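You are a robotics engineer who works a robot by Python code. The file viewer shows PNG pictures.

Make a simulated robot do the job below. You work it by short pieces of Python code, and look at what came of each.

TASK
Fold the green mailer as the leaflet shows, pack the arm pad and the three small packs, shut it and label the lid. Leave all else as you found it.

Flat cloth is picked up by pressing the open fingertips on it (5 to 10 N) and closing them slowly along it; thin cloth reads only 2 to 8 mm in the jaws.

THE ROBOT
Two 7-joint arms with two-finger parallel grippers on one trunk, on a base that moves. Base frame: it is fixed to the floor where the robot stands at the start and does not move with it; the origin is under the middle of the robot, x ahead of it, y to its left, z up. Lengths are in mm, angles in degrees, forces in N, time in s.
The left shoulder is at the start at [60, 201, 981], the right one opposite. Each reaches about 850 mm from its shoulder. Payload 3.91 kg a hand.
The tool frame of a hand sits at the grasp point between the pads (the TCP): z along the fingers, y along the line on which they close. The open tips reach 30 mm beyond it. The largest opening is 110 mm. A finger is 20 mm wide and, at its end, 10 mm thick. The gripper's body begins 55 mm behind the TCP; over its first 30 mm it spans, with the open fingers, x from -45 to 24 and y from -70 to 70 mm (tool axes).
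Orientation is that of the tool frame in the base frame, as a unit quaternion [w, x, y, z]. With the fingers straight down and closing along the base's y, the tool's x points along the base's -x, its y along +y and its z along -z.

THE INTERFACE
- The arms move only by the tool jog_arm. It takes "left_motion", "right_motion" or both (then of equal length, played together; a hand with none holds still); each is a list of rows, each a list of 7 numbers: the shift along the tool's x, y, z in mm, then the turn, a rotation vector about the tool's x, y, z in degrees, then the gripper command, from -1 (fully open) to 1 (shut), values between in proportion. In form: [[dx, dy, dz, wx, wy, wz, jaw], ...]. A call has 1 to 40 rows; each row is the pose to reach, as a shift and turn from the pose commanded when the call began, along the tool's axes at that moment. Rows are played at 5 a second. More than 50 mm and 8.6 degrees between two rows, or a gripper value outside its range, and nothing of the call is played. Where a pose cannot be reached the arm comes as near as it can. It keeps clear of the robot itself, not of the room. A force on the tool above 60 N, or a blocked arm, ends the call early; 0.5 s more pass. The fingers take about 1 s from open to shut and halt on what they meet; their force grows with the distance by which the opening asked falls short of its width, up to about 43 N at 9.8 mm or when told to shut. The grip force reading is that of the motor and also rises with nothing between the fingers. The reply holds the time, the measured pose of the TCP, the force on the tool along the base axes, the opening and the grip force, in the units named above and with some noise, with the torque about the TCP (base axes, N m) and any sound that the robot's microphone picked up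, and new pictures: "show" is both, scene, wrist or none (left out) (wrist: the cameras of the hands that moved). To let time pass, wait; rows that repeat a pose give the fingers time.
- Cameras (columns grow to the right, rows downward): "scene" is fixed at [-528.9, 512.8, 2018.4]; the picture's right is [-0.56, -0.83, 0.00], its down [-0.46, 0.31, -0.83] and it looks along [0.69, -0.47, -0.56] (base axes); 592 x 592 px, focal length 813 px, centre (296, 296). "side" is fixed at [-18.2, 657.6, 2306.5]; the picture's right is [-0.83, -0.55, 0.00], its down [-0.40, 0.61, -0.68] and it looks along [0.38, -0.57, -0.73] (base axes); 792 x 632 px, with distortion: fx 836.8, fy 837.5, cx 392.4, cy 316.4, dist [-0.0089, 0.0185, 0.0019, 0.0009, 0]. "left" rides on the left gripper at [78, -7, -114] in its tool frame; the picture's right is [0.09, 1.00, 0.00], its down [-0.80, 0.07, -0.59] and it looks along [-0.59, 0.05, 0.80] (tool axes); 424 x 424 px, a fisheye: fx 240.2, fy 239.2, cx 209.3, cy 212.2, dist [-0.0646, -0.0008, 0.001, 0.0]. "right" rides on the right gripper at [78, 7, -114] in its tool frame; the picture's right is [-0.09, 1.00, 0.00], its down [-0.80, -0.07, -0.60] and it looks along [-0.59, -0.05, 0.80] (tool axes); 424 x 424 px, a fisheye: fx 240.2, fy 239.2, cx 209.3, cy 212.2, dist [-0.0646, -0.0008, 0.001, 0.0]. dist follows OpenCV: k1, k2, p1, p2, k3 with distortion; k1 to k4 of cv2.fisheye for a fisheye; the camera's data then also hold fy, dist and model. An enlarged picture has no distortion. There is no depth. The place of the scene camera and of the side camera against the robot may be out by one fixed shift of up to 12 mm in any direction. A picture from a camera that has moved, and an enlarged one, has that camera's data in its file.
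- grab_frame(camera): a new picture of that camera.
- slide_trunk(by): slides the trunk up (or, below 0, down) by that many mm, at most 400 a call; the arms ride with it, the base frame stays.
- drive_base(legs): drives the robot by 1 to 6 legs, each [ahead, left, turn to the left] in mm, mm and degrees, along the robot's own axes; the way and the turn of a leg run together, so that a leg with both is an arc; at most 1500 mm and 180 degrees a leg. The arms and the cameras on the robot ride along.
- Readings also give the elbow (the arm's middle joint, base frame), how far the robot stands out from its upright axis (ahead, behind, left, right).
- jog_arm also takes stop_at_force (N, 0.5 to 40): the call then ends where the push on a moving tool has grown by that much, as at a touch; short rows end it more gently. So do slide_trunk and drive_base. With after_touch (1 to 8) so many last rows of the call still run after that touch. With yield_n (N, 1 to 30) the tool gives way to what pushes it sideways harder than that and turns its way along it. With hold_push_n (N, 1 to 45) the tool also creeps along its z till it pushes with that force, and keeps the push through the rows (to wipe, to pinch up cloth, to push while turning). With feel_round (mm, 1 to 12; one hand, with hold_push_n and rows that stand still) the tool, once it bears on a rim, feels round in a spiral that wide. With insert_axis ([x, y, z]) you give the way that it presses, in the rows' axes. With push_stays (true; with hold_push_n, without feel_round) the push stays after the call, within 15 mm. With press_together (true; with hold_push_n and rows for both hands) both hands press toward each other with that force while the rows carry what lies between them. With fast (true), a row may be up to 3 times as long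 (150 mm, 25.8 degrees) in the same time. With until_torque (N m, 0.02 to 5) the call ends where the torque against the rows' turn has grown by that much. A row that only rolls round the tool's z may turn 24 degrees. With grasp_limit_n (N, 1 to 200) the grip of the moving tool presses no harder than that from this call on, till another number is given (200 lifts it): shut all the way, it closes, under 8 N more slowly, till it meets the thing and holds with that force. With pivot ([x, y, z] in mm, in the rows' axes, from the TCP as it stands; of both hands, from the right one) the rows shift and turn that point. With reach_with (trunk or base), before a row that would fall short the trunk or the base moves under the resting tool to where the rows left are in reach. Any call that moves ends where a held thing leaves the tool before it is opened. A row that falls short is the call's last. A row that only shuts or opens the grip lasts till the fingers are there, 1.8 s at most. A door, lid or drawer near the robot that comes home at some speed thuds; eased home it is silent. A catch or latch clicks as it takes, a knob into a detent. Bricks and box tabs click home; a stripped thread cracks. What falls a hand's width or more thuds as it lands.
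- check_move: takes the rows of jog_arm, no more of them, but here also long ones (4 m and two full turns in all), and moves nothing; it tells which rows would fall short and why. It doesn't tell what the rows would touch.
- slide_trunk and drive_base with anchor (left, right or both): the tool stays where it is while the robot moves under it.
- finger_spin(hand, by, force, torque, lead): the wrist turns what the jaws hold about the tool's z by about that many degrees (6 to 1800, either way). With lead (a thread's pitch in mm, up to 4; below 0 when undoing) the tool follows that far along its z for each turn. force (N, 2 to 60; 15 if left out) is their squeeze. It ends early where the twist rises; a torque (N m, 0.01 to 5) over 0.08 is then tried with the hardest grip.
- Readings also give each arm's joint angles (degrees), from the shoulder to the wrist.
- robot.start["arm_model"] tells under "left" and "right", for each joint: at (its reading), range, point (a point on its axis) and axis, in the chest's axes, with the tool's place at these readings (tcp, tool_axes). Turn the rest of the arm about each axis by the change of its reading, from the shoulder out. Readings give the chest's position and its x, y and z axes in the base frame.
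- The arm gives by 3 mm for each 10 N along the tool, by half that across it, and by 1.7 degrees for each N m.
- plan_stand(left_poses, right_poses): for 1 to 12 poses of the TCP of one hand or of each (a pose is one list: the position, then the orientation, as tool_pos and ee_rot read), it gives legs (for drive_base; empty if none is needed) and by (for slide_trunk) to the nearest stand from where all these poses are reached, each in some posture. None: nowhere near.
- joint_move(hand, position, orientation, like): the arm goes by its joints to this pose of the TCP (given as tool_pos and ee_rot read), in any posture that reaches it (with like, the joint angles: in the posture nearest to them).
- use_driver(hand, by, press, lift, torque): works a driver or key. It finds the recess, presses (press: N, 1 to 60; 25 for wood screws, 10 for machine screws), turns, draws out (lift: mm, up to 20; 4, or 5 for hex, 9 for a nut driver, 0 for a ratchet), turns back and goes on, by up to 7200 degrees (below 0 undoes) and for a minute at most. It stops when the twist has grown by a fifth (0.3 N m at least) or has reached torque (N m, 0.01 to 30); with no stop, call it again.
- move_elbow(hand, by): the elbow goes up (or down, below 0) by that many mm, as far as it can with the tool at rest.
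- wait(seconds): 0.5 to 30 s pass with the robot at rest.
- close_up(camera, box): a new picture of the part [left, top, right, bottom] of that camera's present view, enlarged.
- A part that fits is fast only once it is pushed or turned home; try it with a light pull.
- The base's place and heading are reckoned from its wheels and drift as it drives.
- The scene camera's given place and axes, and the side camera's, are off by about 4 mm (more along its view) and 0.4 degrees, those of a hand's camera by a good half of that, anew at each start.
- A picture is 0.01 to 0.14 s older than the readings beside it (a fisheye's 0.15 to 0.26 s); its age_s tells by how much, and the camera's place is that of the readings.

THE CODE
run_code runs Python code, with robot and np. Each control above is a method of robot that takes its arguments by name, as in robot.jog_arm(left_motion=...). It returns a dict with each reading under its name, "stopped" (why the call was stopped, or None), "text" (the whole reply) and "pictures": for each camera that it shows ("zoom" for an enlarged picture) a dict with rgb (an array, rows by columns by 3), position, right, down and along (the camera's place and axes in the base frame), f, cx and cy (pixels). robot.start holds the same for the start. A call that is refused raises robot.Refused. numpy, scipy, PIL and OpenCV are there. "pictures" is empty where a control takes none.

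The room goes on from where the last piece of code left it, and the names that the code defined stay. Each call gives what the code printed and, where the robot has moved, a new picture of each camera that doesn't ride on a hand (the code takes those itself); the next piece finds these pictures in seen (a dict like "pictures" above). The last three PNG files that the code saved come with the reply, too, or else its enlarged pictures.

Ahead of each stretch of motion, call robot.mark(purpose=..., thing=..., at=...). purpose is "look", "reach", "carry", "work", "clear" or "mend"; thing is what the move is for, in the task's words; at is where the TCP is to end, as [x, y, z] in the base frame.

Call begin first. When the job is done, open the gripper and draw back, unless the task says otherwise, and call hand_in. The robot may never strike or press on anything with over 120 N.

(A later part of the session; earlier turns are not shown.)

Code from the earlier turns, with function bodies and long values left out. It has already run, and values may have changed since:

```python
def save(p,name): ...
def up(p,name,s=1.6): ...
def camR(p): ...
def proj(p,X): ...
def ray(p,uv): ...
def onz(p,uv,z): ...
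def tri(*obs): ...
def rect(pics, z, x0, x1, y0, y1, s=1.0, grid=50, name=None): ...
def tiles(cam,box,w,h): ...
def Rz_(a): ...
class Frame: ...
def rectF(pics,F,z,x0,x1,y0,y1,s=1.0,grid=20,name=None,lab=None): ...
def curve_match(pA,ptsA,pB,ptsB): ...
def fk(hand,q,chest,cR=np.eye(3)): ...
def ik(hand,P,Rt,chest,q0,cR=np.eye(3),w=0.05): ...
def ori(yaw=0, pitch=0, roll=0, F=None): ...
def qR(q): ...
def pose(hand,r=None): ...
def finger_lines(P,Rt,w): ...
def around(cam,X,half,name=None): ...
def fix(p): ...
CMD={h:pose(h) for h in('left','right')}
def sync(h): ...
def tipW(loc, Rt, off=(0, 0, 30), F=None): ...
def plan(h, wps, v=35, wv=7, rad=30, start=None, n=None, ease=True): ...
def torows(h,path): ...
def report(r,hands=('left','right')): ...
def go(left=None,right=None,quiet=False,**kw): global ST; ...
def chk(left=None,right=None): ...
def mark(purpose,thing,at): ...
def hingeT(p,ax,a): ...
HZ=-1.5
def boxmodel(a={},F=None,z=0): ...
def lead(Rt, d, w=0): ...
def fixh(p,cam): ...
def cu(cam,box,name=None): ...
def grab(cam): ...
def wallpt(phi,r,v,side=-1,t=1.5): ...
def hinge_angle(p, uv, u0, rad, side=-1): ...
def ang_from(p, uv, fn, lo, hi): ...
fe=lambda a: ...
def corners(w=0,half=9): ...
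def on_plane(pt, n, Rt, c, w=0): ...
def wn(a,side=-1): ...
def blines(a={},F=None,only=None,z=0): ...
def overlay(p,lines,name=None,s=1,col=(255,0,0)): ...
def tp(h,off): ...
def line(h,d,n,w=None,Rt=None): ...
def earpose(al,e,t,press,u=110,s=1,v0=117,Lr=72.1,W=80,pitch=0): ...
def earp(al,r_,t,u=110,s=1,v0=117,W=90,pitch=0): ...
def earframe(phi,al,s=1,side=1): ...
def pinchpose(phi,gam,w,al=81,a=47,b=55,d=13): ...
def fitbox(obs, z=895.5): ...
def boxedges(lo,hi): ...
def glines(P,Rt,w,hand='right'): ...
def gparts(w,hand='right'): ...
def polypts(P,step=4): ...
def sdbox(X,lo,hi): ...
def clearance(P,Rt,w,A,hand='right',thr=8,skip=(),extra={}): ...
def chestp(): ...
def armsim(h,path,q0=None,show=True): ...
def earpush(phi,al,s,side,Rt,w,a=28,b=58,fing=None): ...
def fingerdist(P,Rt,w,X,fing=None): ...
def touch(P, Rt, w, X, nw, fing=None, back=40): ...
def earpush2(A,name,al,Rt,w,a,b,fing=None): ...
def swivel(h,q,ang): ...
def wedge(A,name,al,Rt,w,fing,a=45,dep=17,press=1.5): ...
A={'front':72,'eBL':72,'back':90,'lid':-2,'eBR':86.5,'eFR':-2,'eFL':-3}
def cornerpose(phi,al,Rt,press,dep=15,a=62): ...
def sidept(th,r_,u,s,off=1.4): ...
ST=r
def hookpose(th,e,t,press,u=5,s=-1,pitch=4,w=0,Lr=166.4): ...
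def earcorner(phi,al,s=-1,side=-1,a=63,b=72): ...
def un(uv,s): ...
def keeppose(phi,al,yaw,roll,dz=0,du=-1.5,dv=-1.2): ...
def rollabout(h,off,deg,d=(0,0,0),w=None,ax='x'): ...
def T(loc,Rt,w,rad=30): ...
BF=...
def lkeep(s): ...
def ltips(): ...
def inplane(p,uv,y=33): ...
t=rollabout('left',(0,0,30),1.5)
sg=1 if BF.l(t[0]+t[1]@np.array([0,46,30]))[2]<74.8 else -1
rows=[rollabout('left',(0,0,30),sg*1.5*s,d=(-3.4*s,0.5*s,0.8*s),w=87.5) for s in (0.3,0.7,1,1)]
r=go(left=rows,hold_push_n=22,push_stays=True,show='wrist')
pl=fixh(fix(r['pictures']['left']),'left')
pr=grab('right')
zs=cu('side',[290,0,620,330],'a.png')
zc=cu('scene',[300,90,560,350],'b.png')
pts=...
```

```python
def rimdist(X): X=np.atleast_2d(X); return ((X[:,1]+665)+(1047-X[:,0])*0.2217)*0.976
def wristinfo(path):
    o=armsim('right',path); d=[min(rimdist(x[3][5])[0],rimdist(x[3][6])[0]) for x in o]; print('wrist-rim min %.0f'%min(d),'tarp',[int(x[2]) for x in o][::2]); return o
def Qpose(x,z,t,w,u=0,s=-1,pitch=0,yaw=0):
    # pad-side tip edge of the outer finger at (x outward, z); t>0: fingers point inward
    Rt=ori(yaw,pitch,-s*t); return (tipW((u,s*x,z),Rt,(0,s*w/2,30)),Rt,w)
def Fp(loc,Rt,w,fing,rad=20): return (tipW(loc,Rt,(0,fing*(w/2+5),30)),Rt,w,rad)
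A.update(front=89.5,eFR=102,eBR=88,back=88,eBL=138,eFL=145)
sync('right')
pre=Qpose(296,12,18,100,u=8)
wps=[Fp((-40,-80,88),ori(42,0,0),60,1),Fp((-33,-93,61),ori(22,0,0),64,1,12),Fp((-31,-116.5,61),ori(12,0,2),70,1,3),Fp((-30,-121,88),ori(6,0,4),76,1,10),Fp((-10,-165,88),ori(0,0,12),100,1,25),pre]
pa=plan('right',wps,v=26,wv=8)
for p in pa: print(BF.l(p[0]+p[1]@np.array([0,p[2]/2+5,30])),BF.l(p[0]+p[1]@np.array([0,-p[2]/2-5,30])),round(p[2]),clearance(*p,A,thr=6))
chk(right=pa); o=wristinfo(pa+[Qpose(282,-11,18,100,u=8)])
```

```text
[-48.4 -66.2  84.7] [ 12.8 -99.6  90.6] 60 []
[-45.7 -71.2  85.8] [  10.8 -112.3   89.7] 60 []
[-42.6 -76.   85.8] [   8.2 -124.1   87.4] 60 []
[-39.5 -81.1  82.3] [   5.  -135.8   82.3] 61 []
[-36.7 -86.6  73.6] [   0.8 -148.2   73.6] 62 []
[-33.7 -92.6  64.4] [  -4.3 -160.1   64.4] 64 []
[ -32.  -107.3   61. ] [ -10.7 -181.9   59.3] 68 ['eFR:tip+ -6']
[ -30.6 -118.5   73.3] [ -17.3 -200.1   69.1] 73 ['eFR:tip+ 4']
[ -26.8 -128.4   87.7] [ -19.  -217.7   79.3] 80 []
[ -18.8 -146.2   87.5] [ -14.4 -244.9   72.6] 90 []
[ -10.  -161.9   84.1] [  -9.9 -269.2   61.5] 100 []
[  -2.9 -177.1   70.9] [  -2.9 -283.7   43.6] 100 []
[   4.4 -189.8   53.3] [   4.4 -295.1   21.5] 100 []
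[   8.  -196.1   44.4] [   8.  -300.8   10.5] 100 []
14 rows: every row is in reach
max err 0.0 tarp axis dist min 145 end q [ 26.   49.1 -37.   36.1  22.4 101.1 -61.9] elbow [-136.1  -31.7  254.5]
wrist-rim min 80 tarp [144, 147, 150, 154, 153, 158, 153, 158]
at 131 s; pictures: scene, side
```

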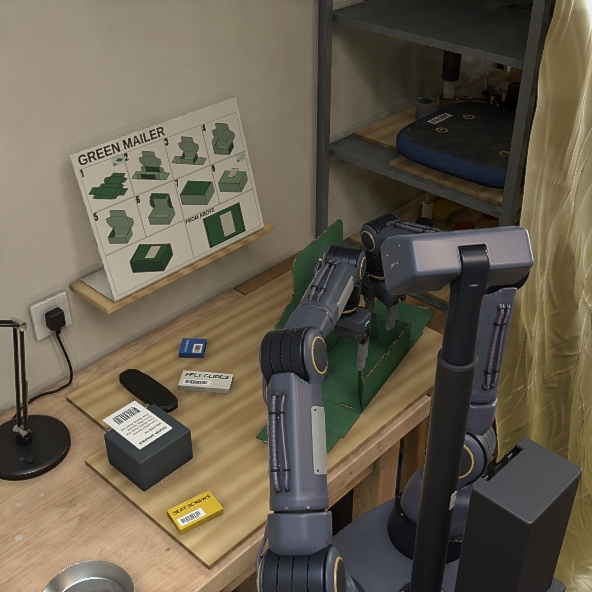

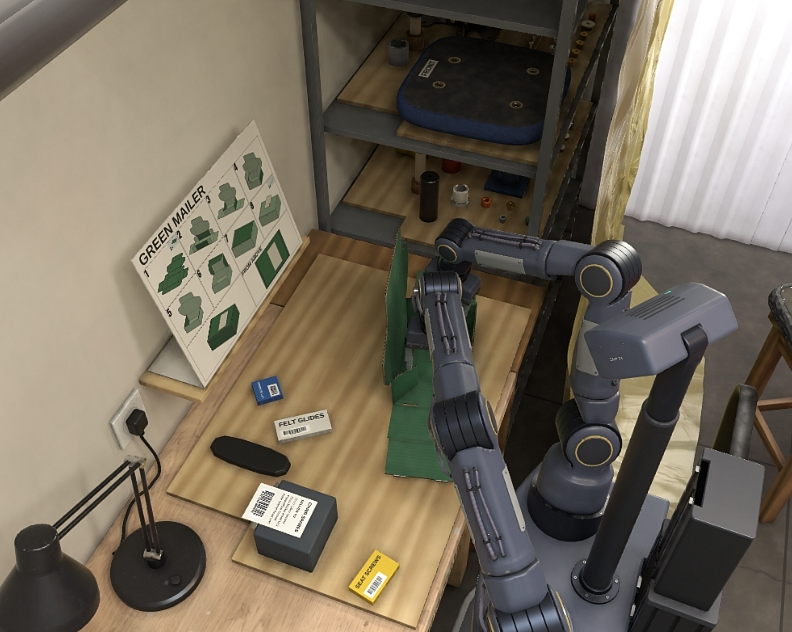

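```python
sync('left')
rows=[rollabout('left',(0,0,30),sg*0.5*s,d=(-2.2*s,0,0),w=87.5) for s in (0.6,1)]
mark('work','green mailer: front and back walls upright',rows[-1][0])
r=go(left=rows,hold_push_n=26,push_stays=True); ltips()
pre=Qpose(294,8,22,100,u=8)
a=plan('right',wps[:2],v=26,wv=8,ease=False)
b=[Fp((-32,-107,61),ori(16,0,1),68,1)[:3],Fp((-31,-119,62),ori(11,0,2),72,1)[:3],Fp((-30,-120,76),ori(7,0,4),76,1)[:3]]
c=plan('right',[Fp((-28,-126,90),ori(5,0,6),82,1,8),Fp((-10,-165,88),ori(0,0,14),100,1,25),pre],v=28,wv=8,start=b[-1])
pa=a+b+c
for p in pa: print(BF.l(p[0]+p[1]@np.array([0,p[2]/2+5,30])),BF.l(p[0]+p[1]@np.array([0,-p[2]/2-5,30])),round(p[2]),clearance(*p,A,thr=6))
chk(right=pa); o=wristinfo(pa+[Qpose(282,-10,22,100,u=8)])
```

```text
t 131.9 stopped: None
  left tip [-3.1 80.5 73.1] err [0. 0. 0.] 0.0 deg F [ 1.4 -3.2 26.9] w 87.3 gf 0.1 elb [-74.6 386.9 316.4]
  > left joints allow a turn about the tool's z of: [170.0, -200.0]
  > stops so far: 1
L rear [45.5 80.5 73.3] L front [-51.8  80.5  72.9] torque [ 0.1 -0.   0. ]
[-47.3 -68.4  85.2] [  11.9 -105.4   90.2] 60 []
[-44.5 -73.2  86.1] [   9.8 -117.2   89.1] 60 []
[-41.5 -77.5  85.2] [   7.1 -127.9   86. ] 60 []
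[-38.7 -82.8  80.1] [   3.9 -139.7   80.1] 61 []
[-36.  -87.8  71. ] [  -0.4 -151.    71. ] 63 []
[-33. -93.  61.] [  -5.3 -161.6   61. ] 64 []
[ -32. -107.   61.] [ -10.5 -182.    59.6] 68 ['eFR:tip+ -6']
[ -31. -119.   62.] [ -15.4 -199.4   59.1] 72 ['eFR:tip+ 5']
[ -30. -120.   76.] [ -19.5 -205.2   70. ] 76 ['eFR:tip+ 6']
[ -28.2 -125.3   86.8] [ -19.7 -215.5   77.8] 81 []
[ -20.3 -143.    88.8] [ -15.5 -241.4   72.2] 90 []
[ -11.2 -160.4   85.4] [ -10.5 -266.1   60.1] 99 []
[  -3.5 -176.3   73.2] [  -3.5 -281.6   41.2] 100 []
[   4.2 -189.8   55.9] [   4.2 -293.    17.8] 100 []
[   8.  -196.6   47.3] [   8.  -298.6    6.1] 100 []
15 rows: every row is in reach
max err 0.6 tarp axis dist min 130 end q [ 35.2  51.  -13.3  27.3   7.7 107.2 -55.8] elbow [-159.7  -60.7  233.2]
wrist-rim min 67 tarp [145, 147, 151, 154, 153, 156, 153, 132]
at 132 s; pictures: scene, side
```

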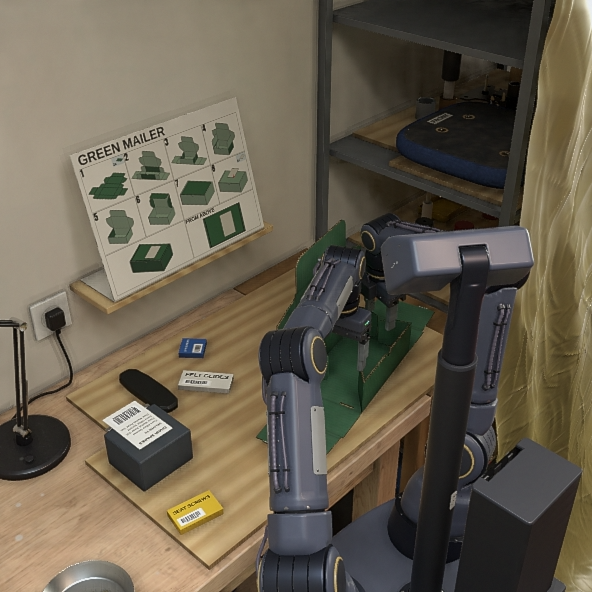

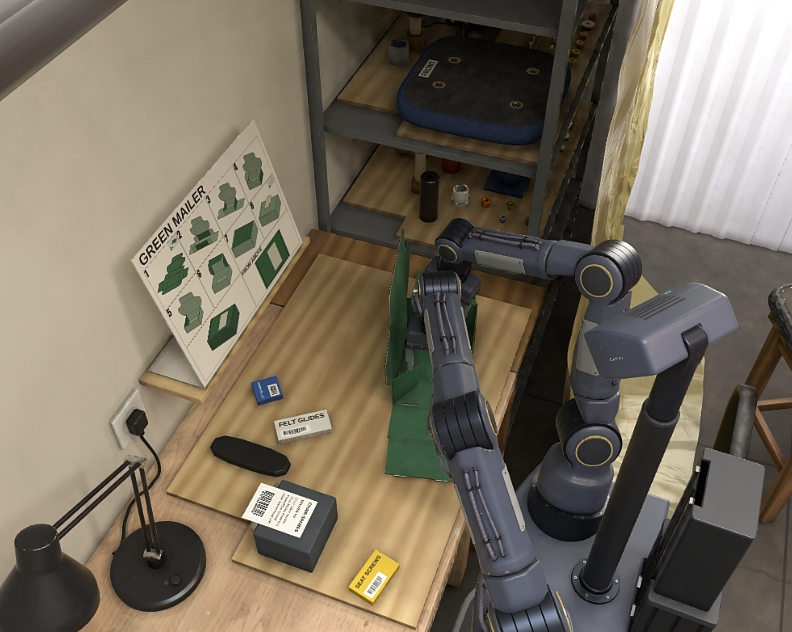

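```python
pre=Qpose(294,8,20,100,u=6,pitch=4)
c=plan('right',[Fp((-28,-126,90),ori(5,0,6),82,1,8),Fp((-10,-165,88),ori(0,2,13),100,1,25),pre],v=28,wv=8,start=b[-1])
pa=a+b+c
chk(right=pa); o=wristinfo(pa+[Qpose(282,-10,20,100,u=6,pitch=4)])
mark('reach','green mailer: right side wall',pre[0])
r=go(right=pa,show='wrist'); report(r,('left',)); ltips()
A.update(eFR=92,back=88.7,front=89)
pr=fixh(fix(r['pictures']['right']),'right'); Pr,Rr=pose('right'); FLr=list(finger_lines(Pr,Rr,r['right_width']))
overlay(pr,FLr+blines(A,z=0,only=['oR','iR'])+blines(A,z=HZ,only=['front','eFR','eBR','back','flR']),'c.png',2.2)
zc=around('scene',BF.w([-20,-160,40]),60); overlay(zc,FLr+blines(A,z=HZ),'a.png',1.5)
zs=around('side',BF.w([0,-190,30]),60); overlay(zs,FLr+blines(A,z=HZ),'b.png',1.2)
print(tp('right',(0,-50,30)))
```

```text
15 rows: every row is in reach
max err 0.0 tarp axis dist min 144 end q [ 27.9  47.9 -35.8  37.5  25.2 100.7 -64.3] elbow [-146.1  -36.1  258.1]
wrist-rim min 70 tarp [145, 147, 151, 154, 153, 154, 151, 143]
t 136.2 stopped: None
  right tip [   4.6 -247.1   27.9] err [-0.1  0.   2.9] 0.4 deg F [-0.8 -0.1 -0.9] w 99.8 gf 0.1 elb [-148.4  -43.1  245.4]
  > right joints allow a turn about the tool's z of: [240.0, -110.0]
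  > stops so far: 1
t 136.2 stopped: None
  left tip [-3.4 80.2 73. ] err [-0.2 -0.2 -0.1] 0.1 deg F [ 0.5 -2.5 25.8] w 87.3 gf 0.0 elb [-72.6 386.8 319. ]
  > right joints allow a turn about the tool's z of: [240.0, -110.0]
  > stops so far: 1
L rear [45.3 80.3 73.1] L front [-52.   80.2  72.9] torque [ 0.1 -0.1 -0. ]
[   6.1 -294.1   11.1]
at 136 s; pictures: scene, side, c.png, a.png, b.png
```

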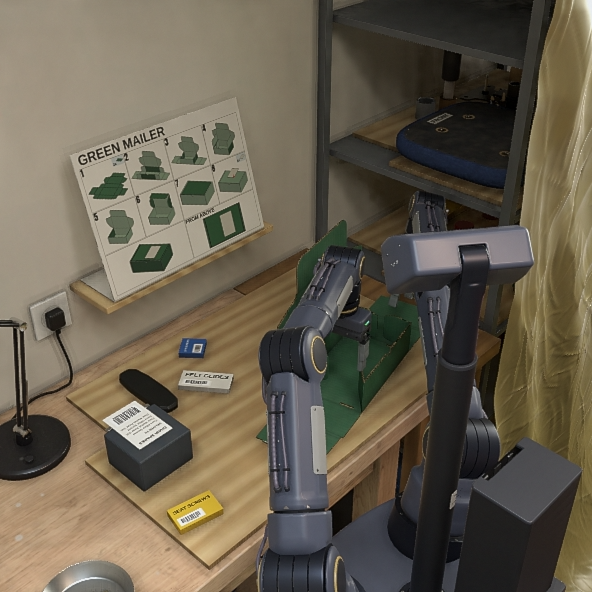

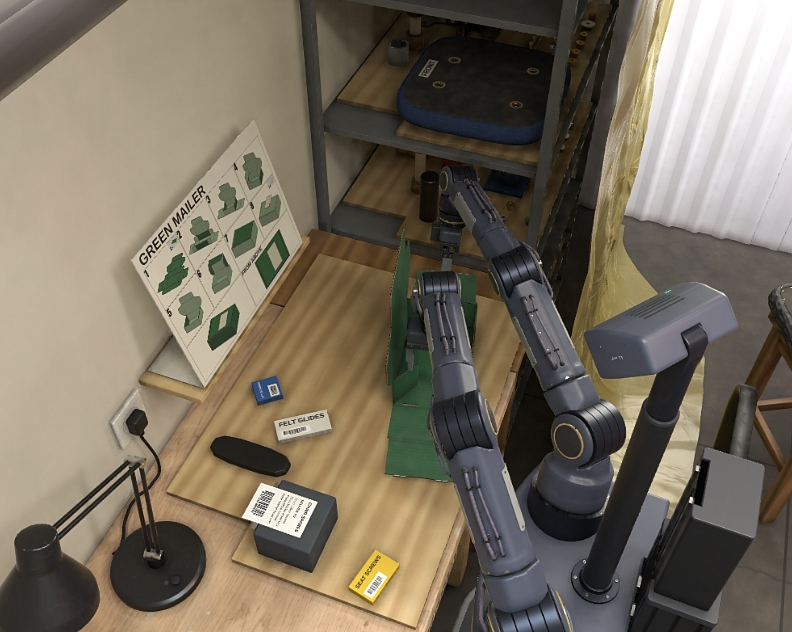

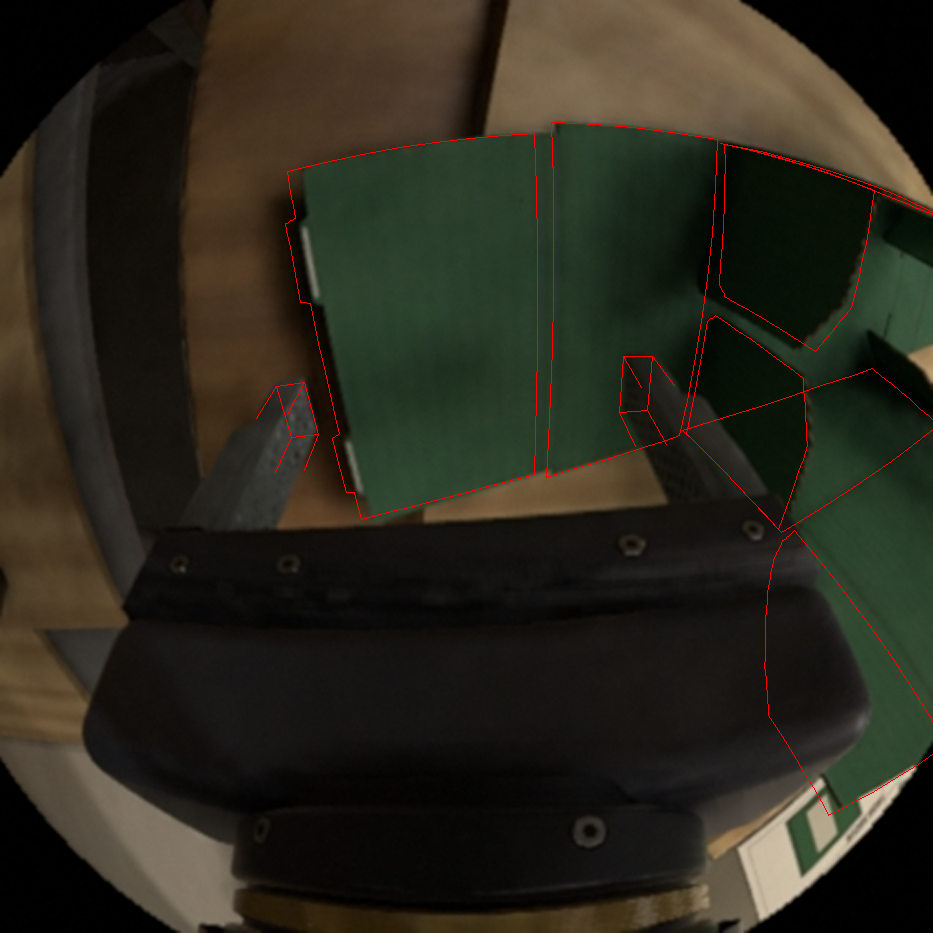

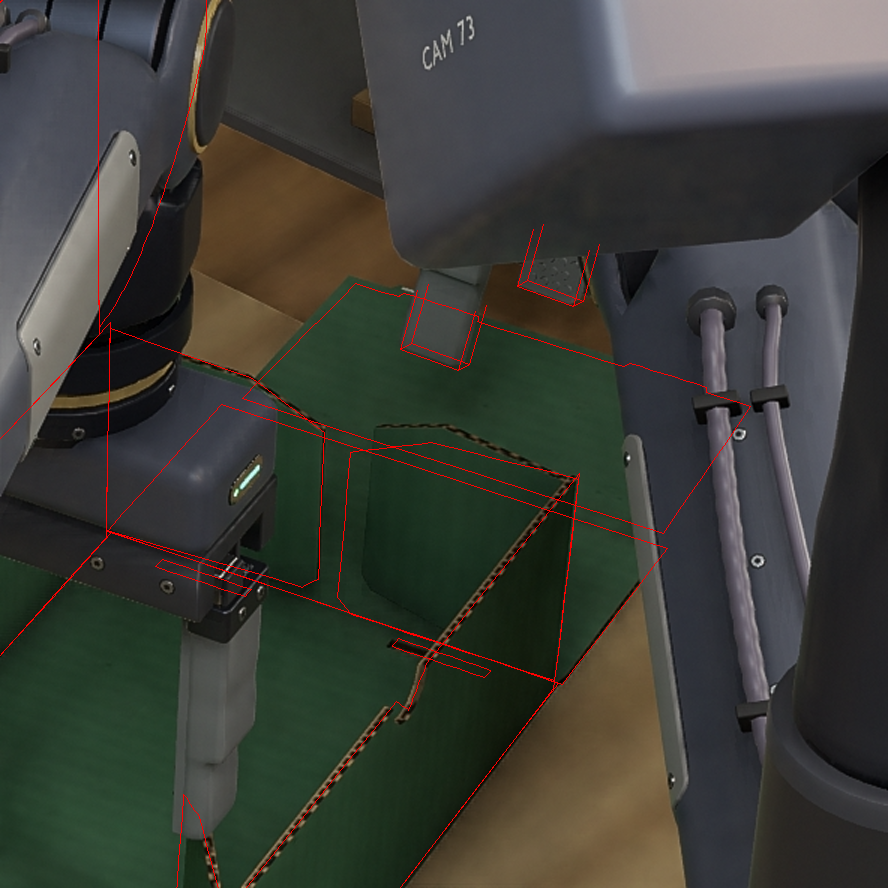

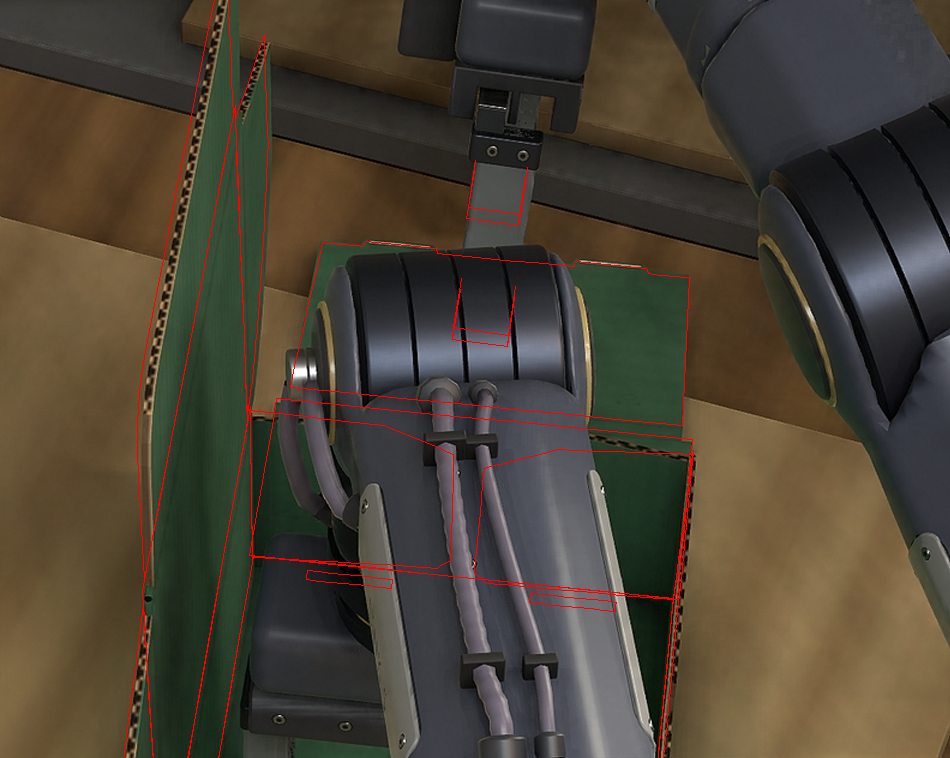

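```python
A.update(eFR=80)
z1=cu('right',[110,40,310,240]); overlay(z1,FLr+blines(A,z=0,only=['oR','iR']),'c.png',2.2)
z2=around('side',BF.w([0,-270,0]),36); overlay(z2,FLr+blines(A,z=0,only=['oR','iR']),'b.png',1.2)
z3=around('scene',BF.w([30,-270,0]),26); overlay(z3,FLr+blines(A,z=0,only=['oR','iR']),'a.png',1.5)
```

```text
at 136 s; pictures: c.png, b.png, a.png
```

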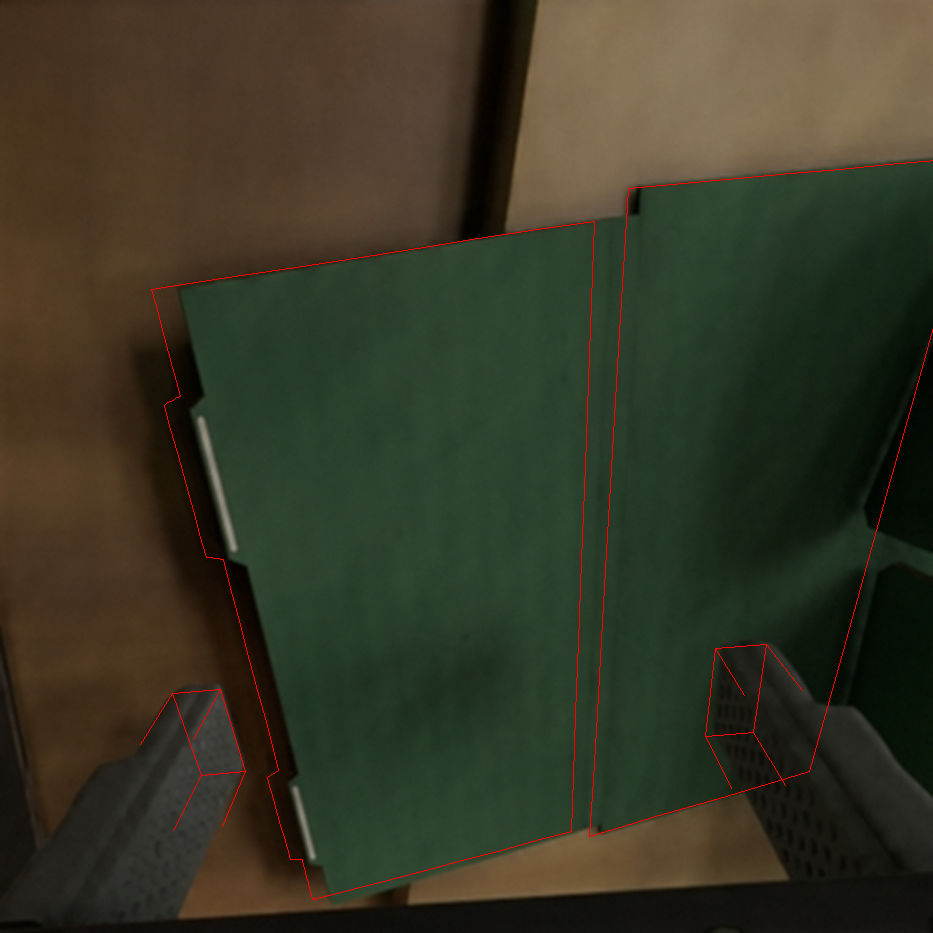

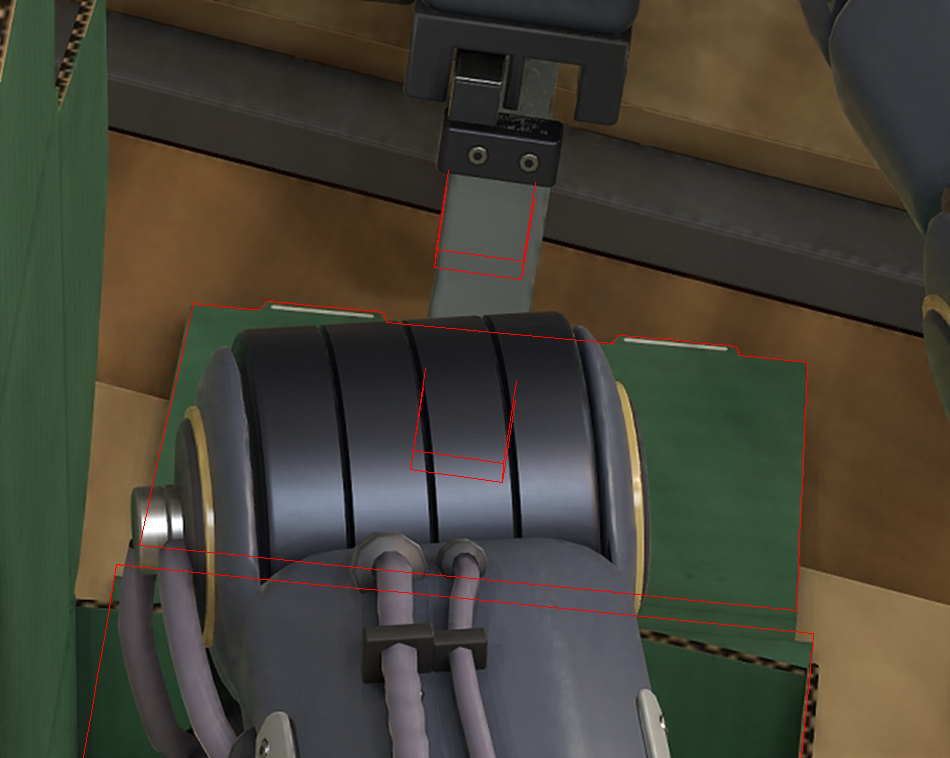

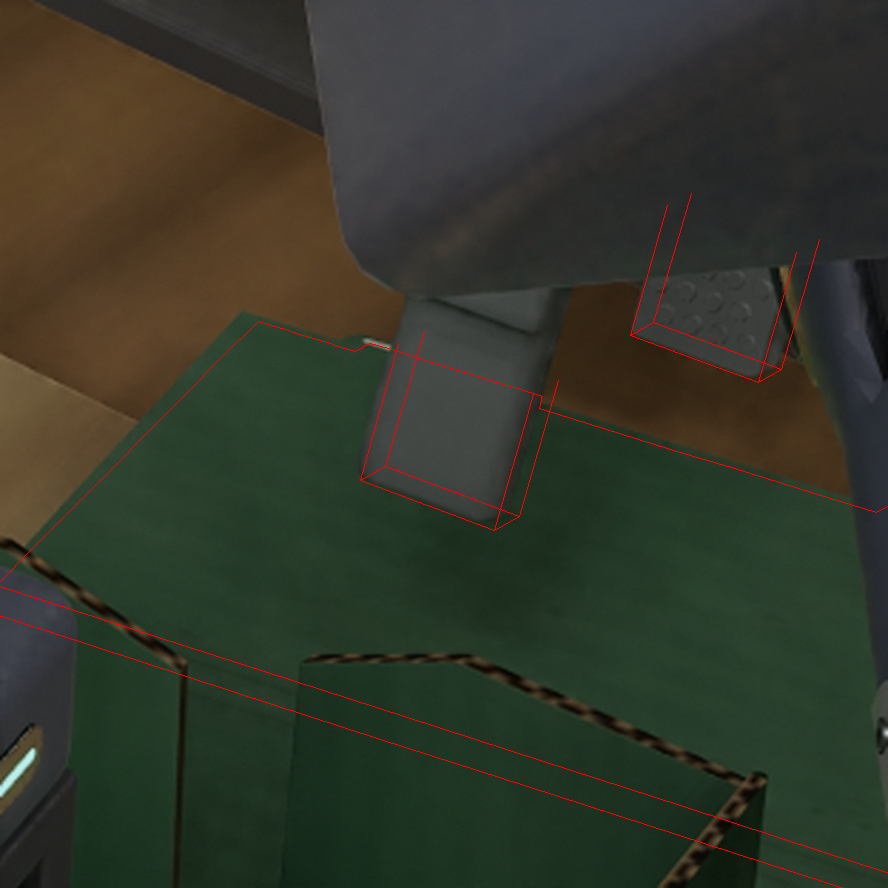

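```python
X,res=tri((z1,un((178,289),2.2)),(z2,un((807,363),1.2))); print('front corner',BF.l(X),res)
X,res=tri((z1,un((330,903),2.2)),(z2,un((192,305),1.2)),(z3,un((243,312),1.5))); print('rear corner',BF.l(X),res)
X,res=tri((z1,un((641,188),2.2)),(z2,un((813,642),1.2))); print('front step',BF.l(X),res)
X,res=tri((z1,un((246,566),2.2)),(z2,un((611,343),1.2))); print('tab root',BF.l(X),res)
X,res=tri((z1,un((229,561),2.2)),(z2,un((619,336),1.2))); print('tab corner',BF.l(X),res)
```

```text
front corner [ -70.4 -282.8    3.5] [0.1 0.1]
rear corner [  70.7 -282.6    3.5] [0.4 0.2 0.6]
front step [ -77.7 -198.3   -0. ] [0.1 0.1]
tab root [ -25.5 -282.8    4. ] [0.1 0.1]
tab corner [ -27.  -285.7    3.7] [0.2 0.2]
at 136 s; pictures: none, as the robot has not moved
```

```python
BF=Frame(BF.w([0.3,2.7,0]),BF.a)
sync('right')
def Qarc(th,p,e,t=20,w=100,u=5,pitch=4,s=-1,L=165.3):
    a=np.radians(th); x=120.3+(L-p)*np.cos(a)+1.4*np.sin(a)-e*np.sin(np.radians(t)); z=HZ+(L-p)*np.sin(a)-1.4*np.cos(a)-e*np.cos(np.radians(t))
    return Qpose(x,z,t,w,u=u,s=s,pitch=pitch)
rows=[Qpose(290,-1,20,100,u=5,pitch=4),Qpose(285,-8.5,20,100,u=5,pitch=4),Qpose(281,-8.5,20,100,u=5,pitch=4)]+[Qarc(th,p,10) for th,p in((4,2.3),(10,3),(17,4),(25,5.5),(33,7))]
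for p in rows: print(BF.l(p[0]+p[1]@np.array([0,-50,30])))
chk(right=rows); o=wristinfo(rows)
mark('work','green mailer: right side wall up',rows[-1][0])
r=go(right=rows,show='wrist'); report(r,('left',)); ltips(); print(tp('right',(0,-50,30)))
A.update(oR=24,sR=9,iR=9)
def look3(X=(0,-170,60),h=60):
    global pr,zs,zc
    pr=grab('right'); Pr,Rr=pose('right'); FLr=list(finger_lines(Pr,Rr,ST['right_width']))
    overlay(pr,FLr+blines(A,z=HZ,only=['oR','iR','front','eFR','eBR','back']),'c.png',2.2)
    zc=around('scene',BF.w(X),h); overlay(zc,FLr+blines(A,z=HZ,only=['oR','iR','front','eFR','eBR','back','base']),'a.png',1.5)
    zs=around('side',BF.w(X),h); overlay(zs,FLr+blines(A,z=HZ,only=['oR','iR','front','eFR','eBR','back','base']),'b.png',1.2)
look3()
```

```text
[   5. -290.   -1.]
[   5.  -285.    -8.5]
[   5.  -281.    -8.5]
[   5.  -279.6   -0.9]
[   5.  -277.    15.9]
[   5.  -271.5   34.9]
[   5.  -262.3   55.4]
[   5.  -250.4   74.1]
8 rows: every row is in reach
max err 0.0 tarp axis dist min 148 end q [ 20.8  39.7 -38.6  39.4  23.7 107.2 -60.5] elbow [-158.3   -8.6  303.2]
wrist-rim min 76 tarp [148, 151, 150, 150]
t 138.4 stopped: None
  right tip [   5.2 -203.7   88.7] err [ 1.4 -0.2 -2.4] 0.3 deg F [ 0.4 -1.4  0.3] w 100.2 gf 0.6 elb [-155.4   -5.7  302.6]
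  > right joints allow a turn about the tool's z of: [240.0, -120.0]
  > stops so far: 1
t 138.4 stopped: None
  left tip [-5.2 75.9 73.5] err [-1.4 -1.9  0.4] 0.7 deg F [-3.3 -0.7 28. ] w 87.3 gf 0.0 elb [-73.9 386.4 318.5]
  > right joints allow a turn about the tool's z of: [240.0, -120.0]
  > stops so far: 1
L rear [43.4 76.  73.1] L front [-53.9  75.8  73.9] torque [0.1 0.2 0.1]
[   6.2 -250.8   71.8]
at 138 s; pictures: scene, side, c.png, a.png, b.png
```

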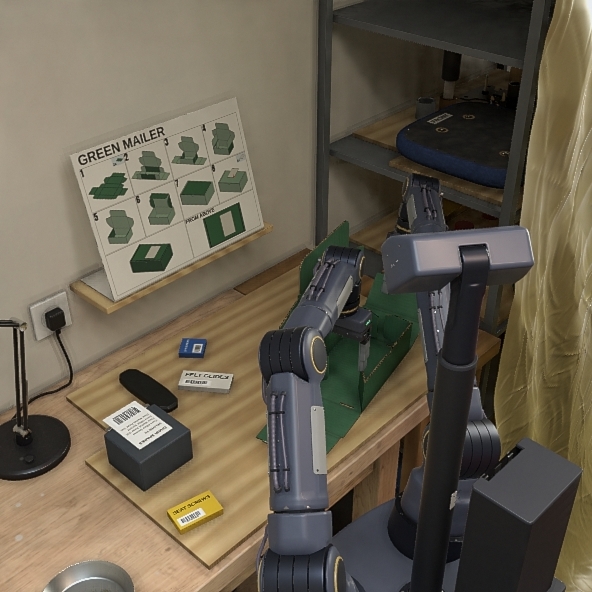

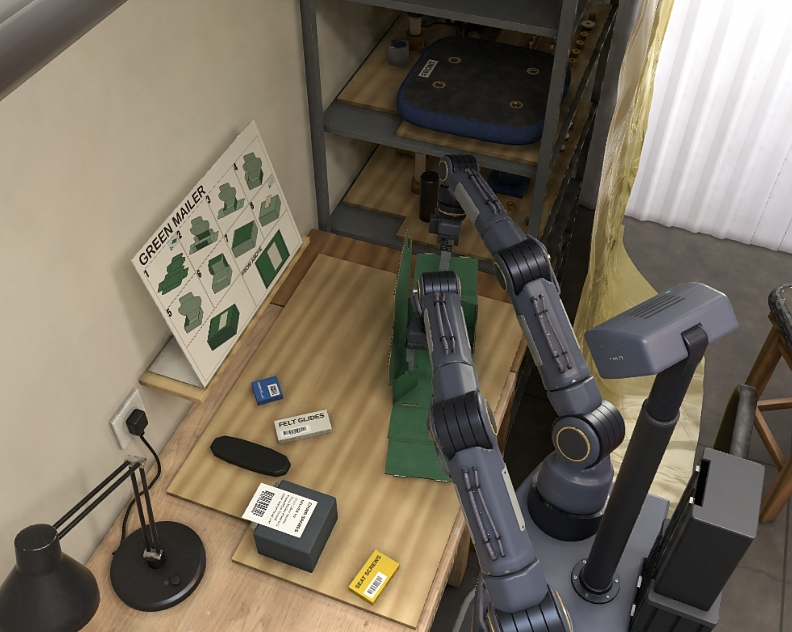

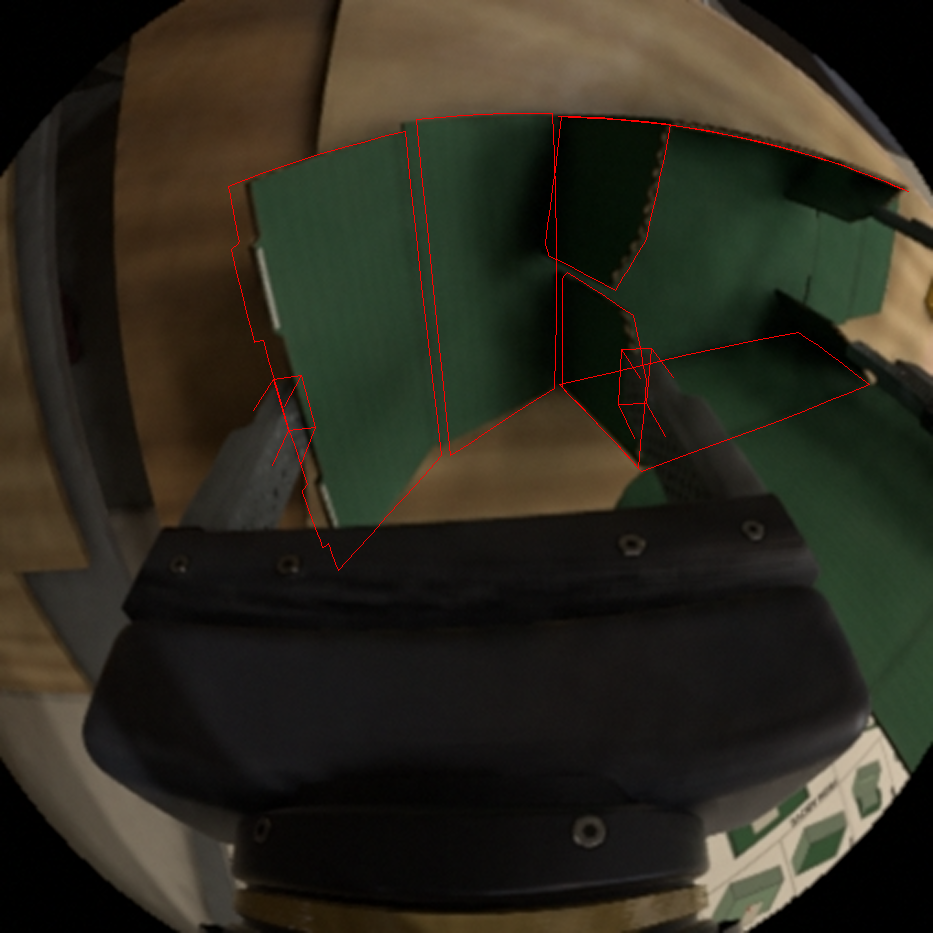

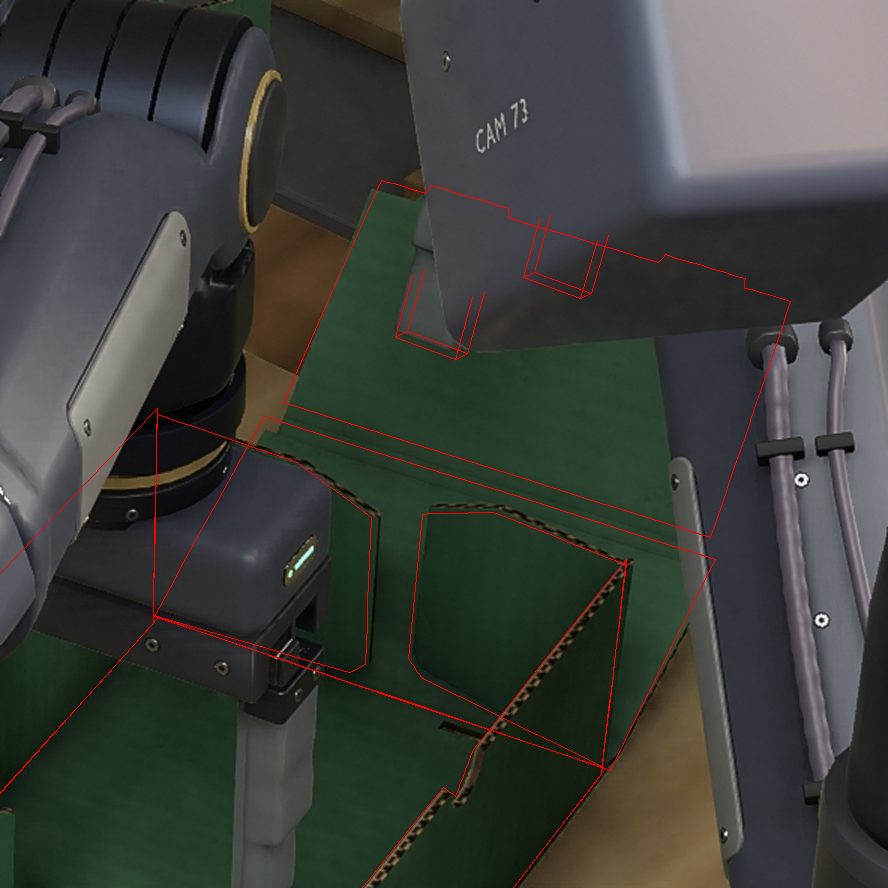

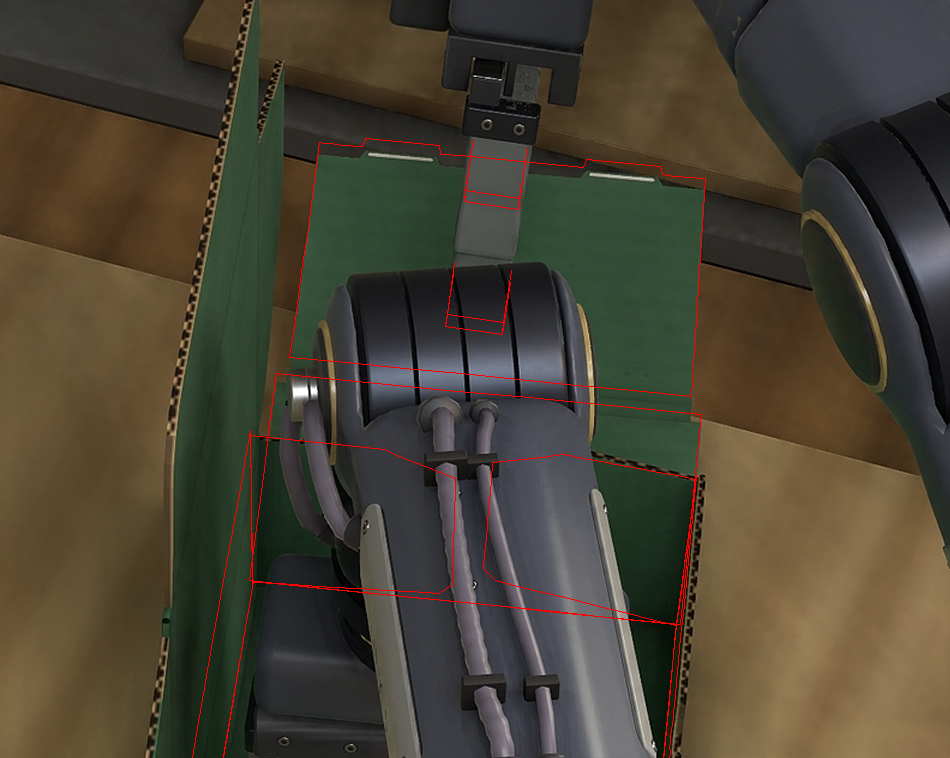

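```python
def chain(th,gam):
    a=np.radians(th); m=np.radians((th+gam)/2)
    return np.array([120.3+80.7*np.cos(a)+6.5*np.cos(m),HZ+80.7*np.sin(a)+6.5*np.sin(m)])
def guide(th,t,r_,w,u=5,pitch=4,s=-1):
    g=np.radians(90-t); c=chain(th,90-t)+r_*np.array([np.cos(g),np.sin(g)]); Rt=ori(0,pitch,-s*t)
    return (tipW((u,s*c[0],c[1]),Rt),Rt,w)
sync('right'); P0_,R0r=CMD['right']; g0=guide(25,20,50,6)
rows=[(P0_+(g0[0]-P0_)*f,g0[1],w) for f,w in((0.0,76),(0.15,52),(0.45,28),(0.75,6),(1,6),(1,6))]+[guide(th,20,50,6) for th in(30,37,44,50)]
for p in rows: print(BF.l(p[0]+p[1][:,2]*30),p[2])
chk(right=rows); o=wristinfo(rows)
```

```text
[   5.2 -203.7   88.8] 76
[   5.2 -205.3   88.1] 52
[   5.1 -208.7   86.8] 28
[   5.1 -212.1   85.5] 6
[   5.  -214.9   84.4] 6
[   5.  -214.9   84.4] 6
[   5.  -211.5   90.8] 6
[   5.  -205.7   99.3] 6
[   5. -199.  107.] 6
[   5.  -192.5  112.9] 6
10 rows: every row is in reach
max err 0.0 tarp axis dist min 152 end q [ 18.4  38.2 -40.2  39.1  24.1 109.4 -59.2] elbow [-160.1   -0.   311.9]
wrist-rim min 104 tarp [153, 153, 151, 151, 153]
at 138 s; pictures: scene, side
```

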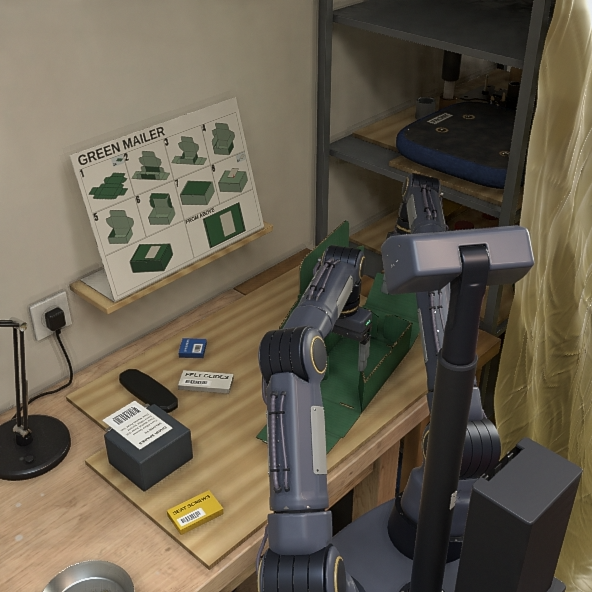

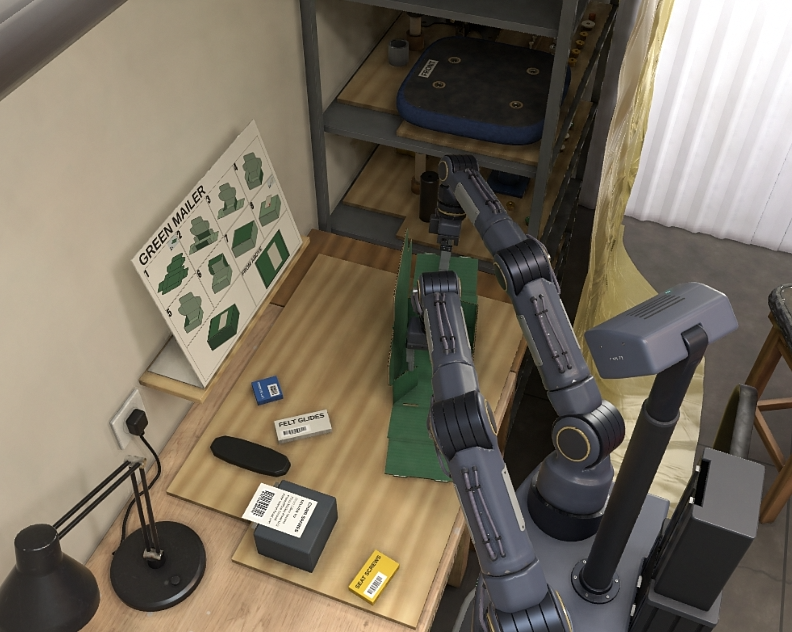

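```python
mark('work','green mailer: right side wall up',rows[-1][0])
r=go(right=rows,show='wrist'); report(r,('left',)); ltips()
A.update(oR=50,sR=10,iR=10,eFR=86,eBR=88)
look3((0,-140,70),62)
```

```text
t 140.8 stopped: None
  right tip [   5.  -192.   114.8] err [-0.1  0.5  1.8] 0.1 deg F [-0.2 -1.8  0.1] w 6.8 gf 0.9 elb [-162.7    2.3  314.2]
  > right joints allow a turn about the tool's z of: [240.0, -120.0]
  > stops so far: 1
t 140.8 stopped: None
  left tip [-5.7 76.2 73.6] err [-1.9 -1.6  0.5] 0.8 deg F [-2.5 -1.3 27.1] w 87.8 gf 0.4 elb [-72.6 383.3 320.2]
  > right joints allow a turn about the tool's z of: [240.0, -120.0]
  > stops so far: 1
L rear [43.2 76.  73.1] L front [-54.6  76.3  74.1] torque [ 0.1  0.3 -0. ]
at 141 s; pictures: scene, side, c.png, a.png, b.png
```

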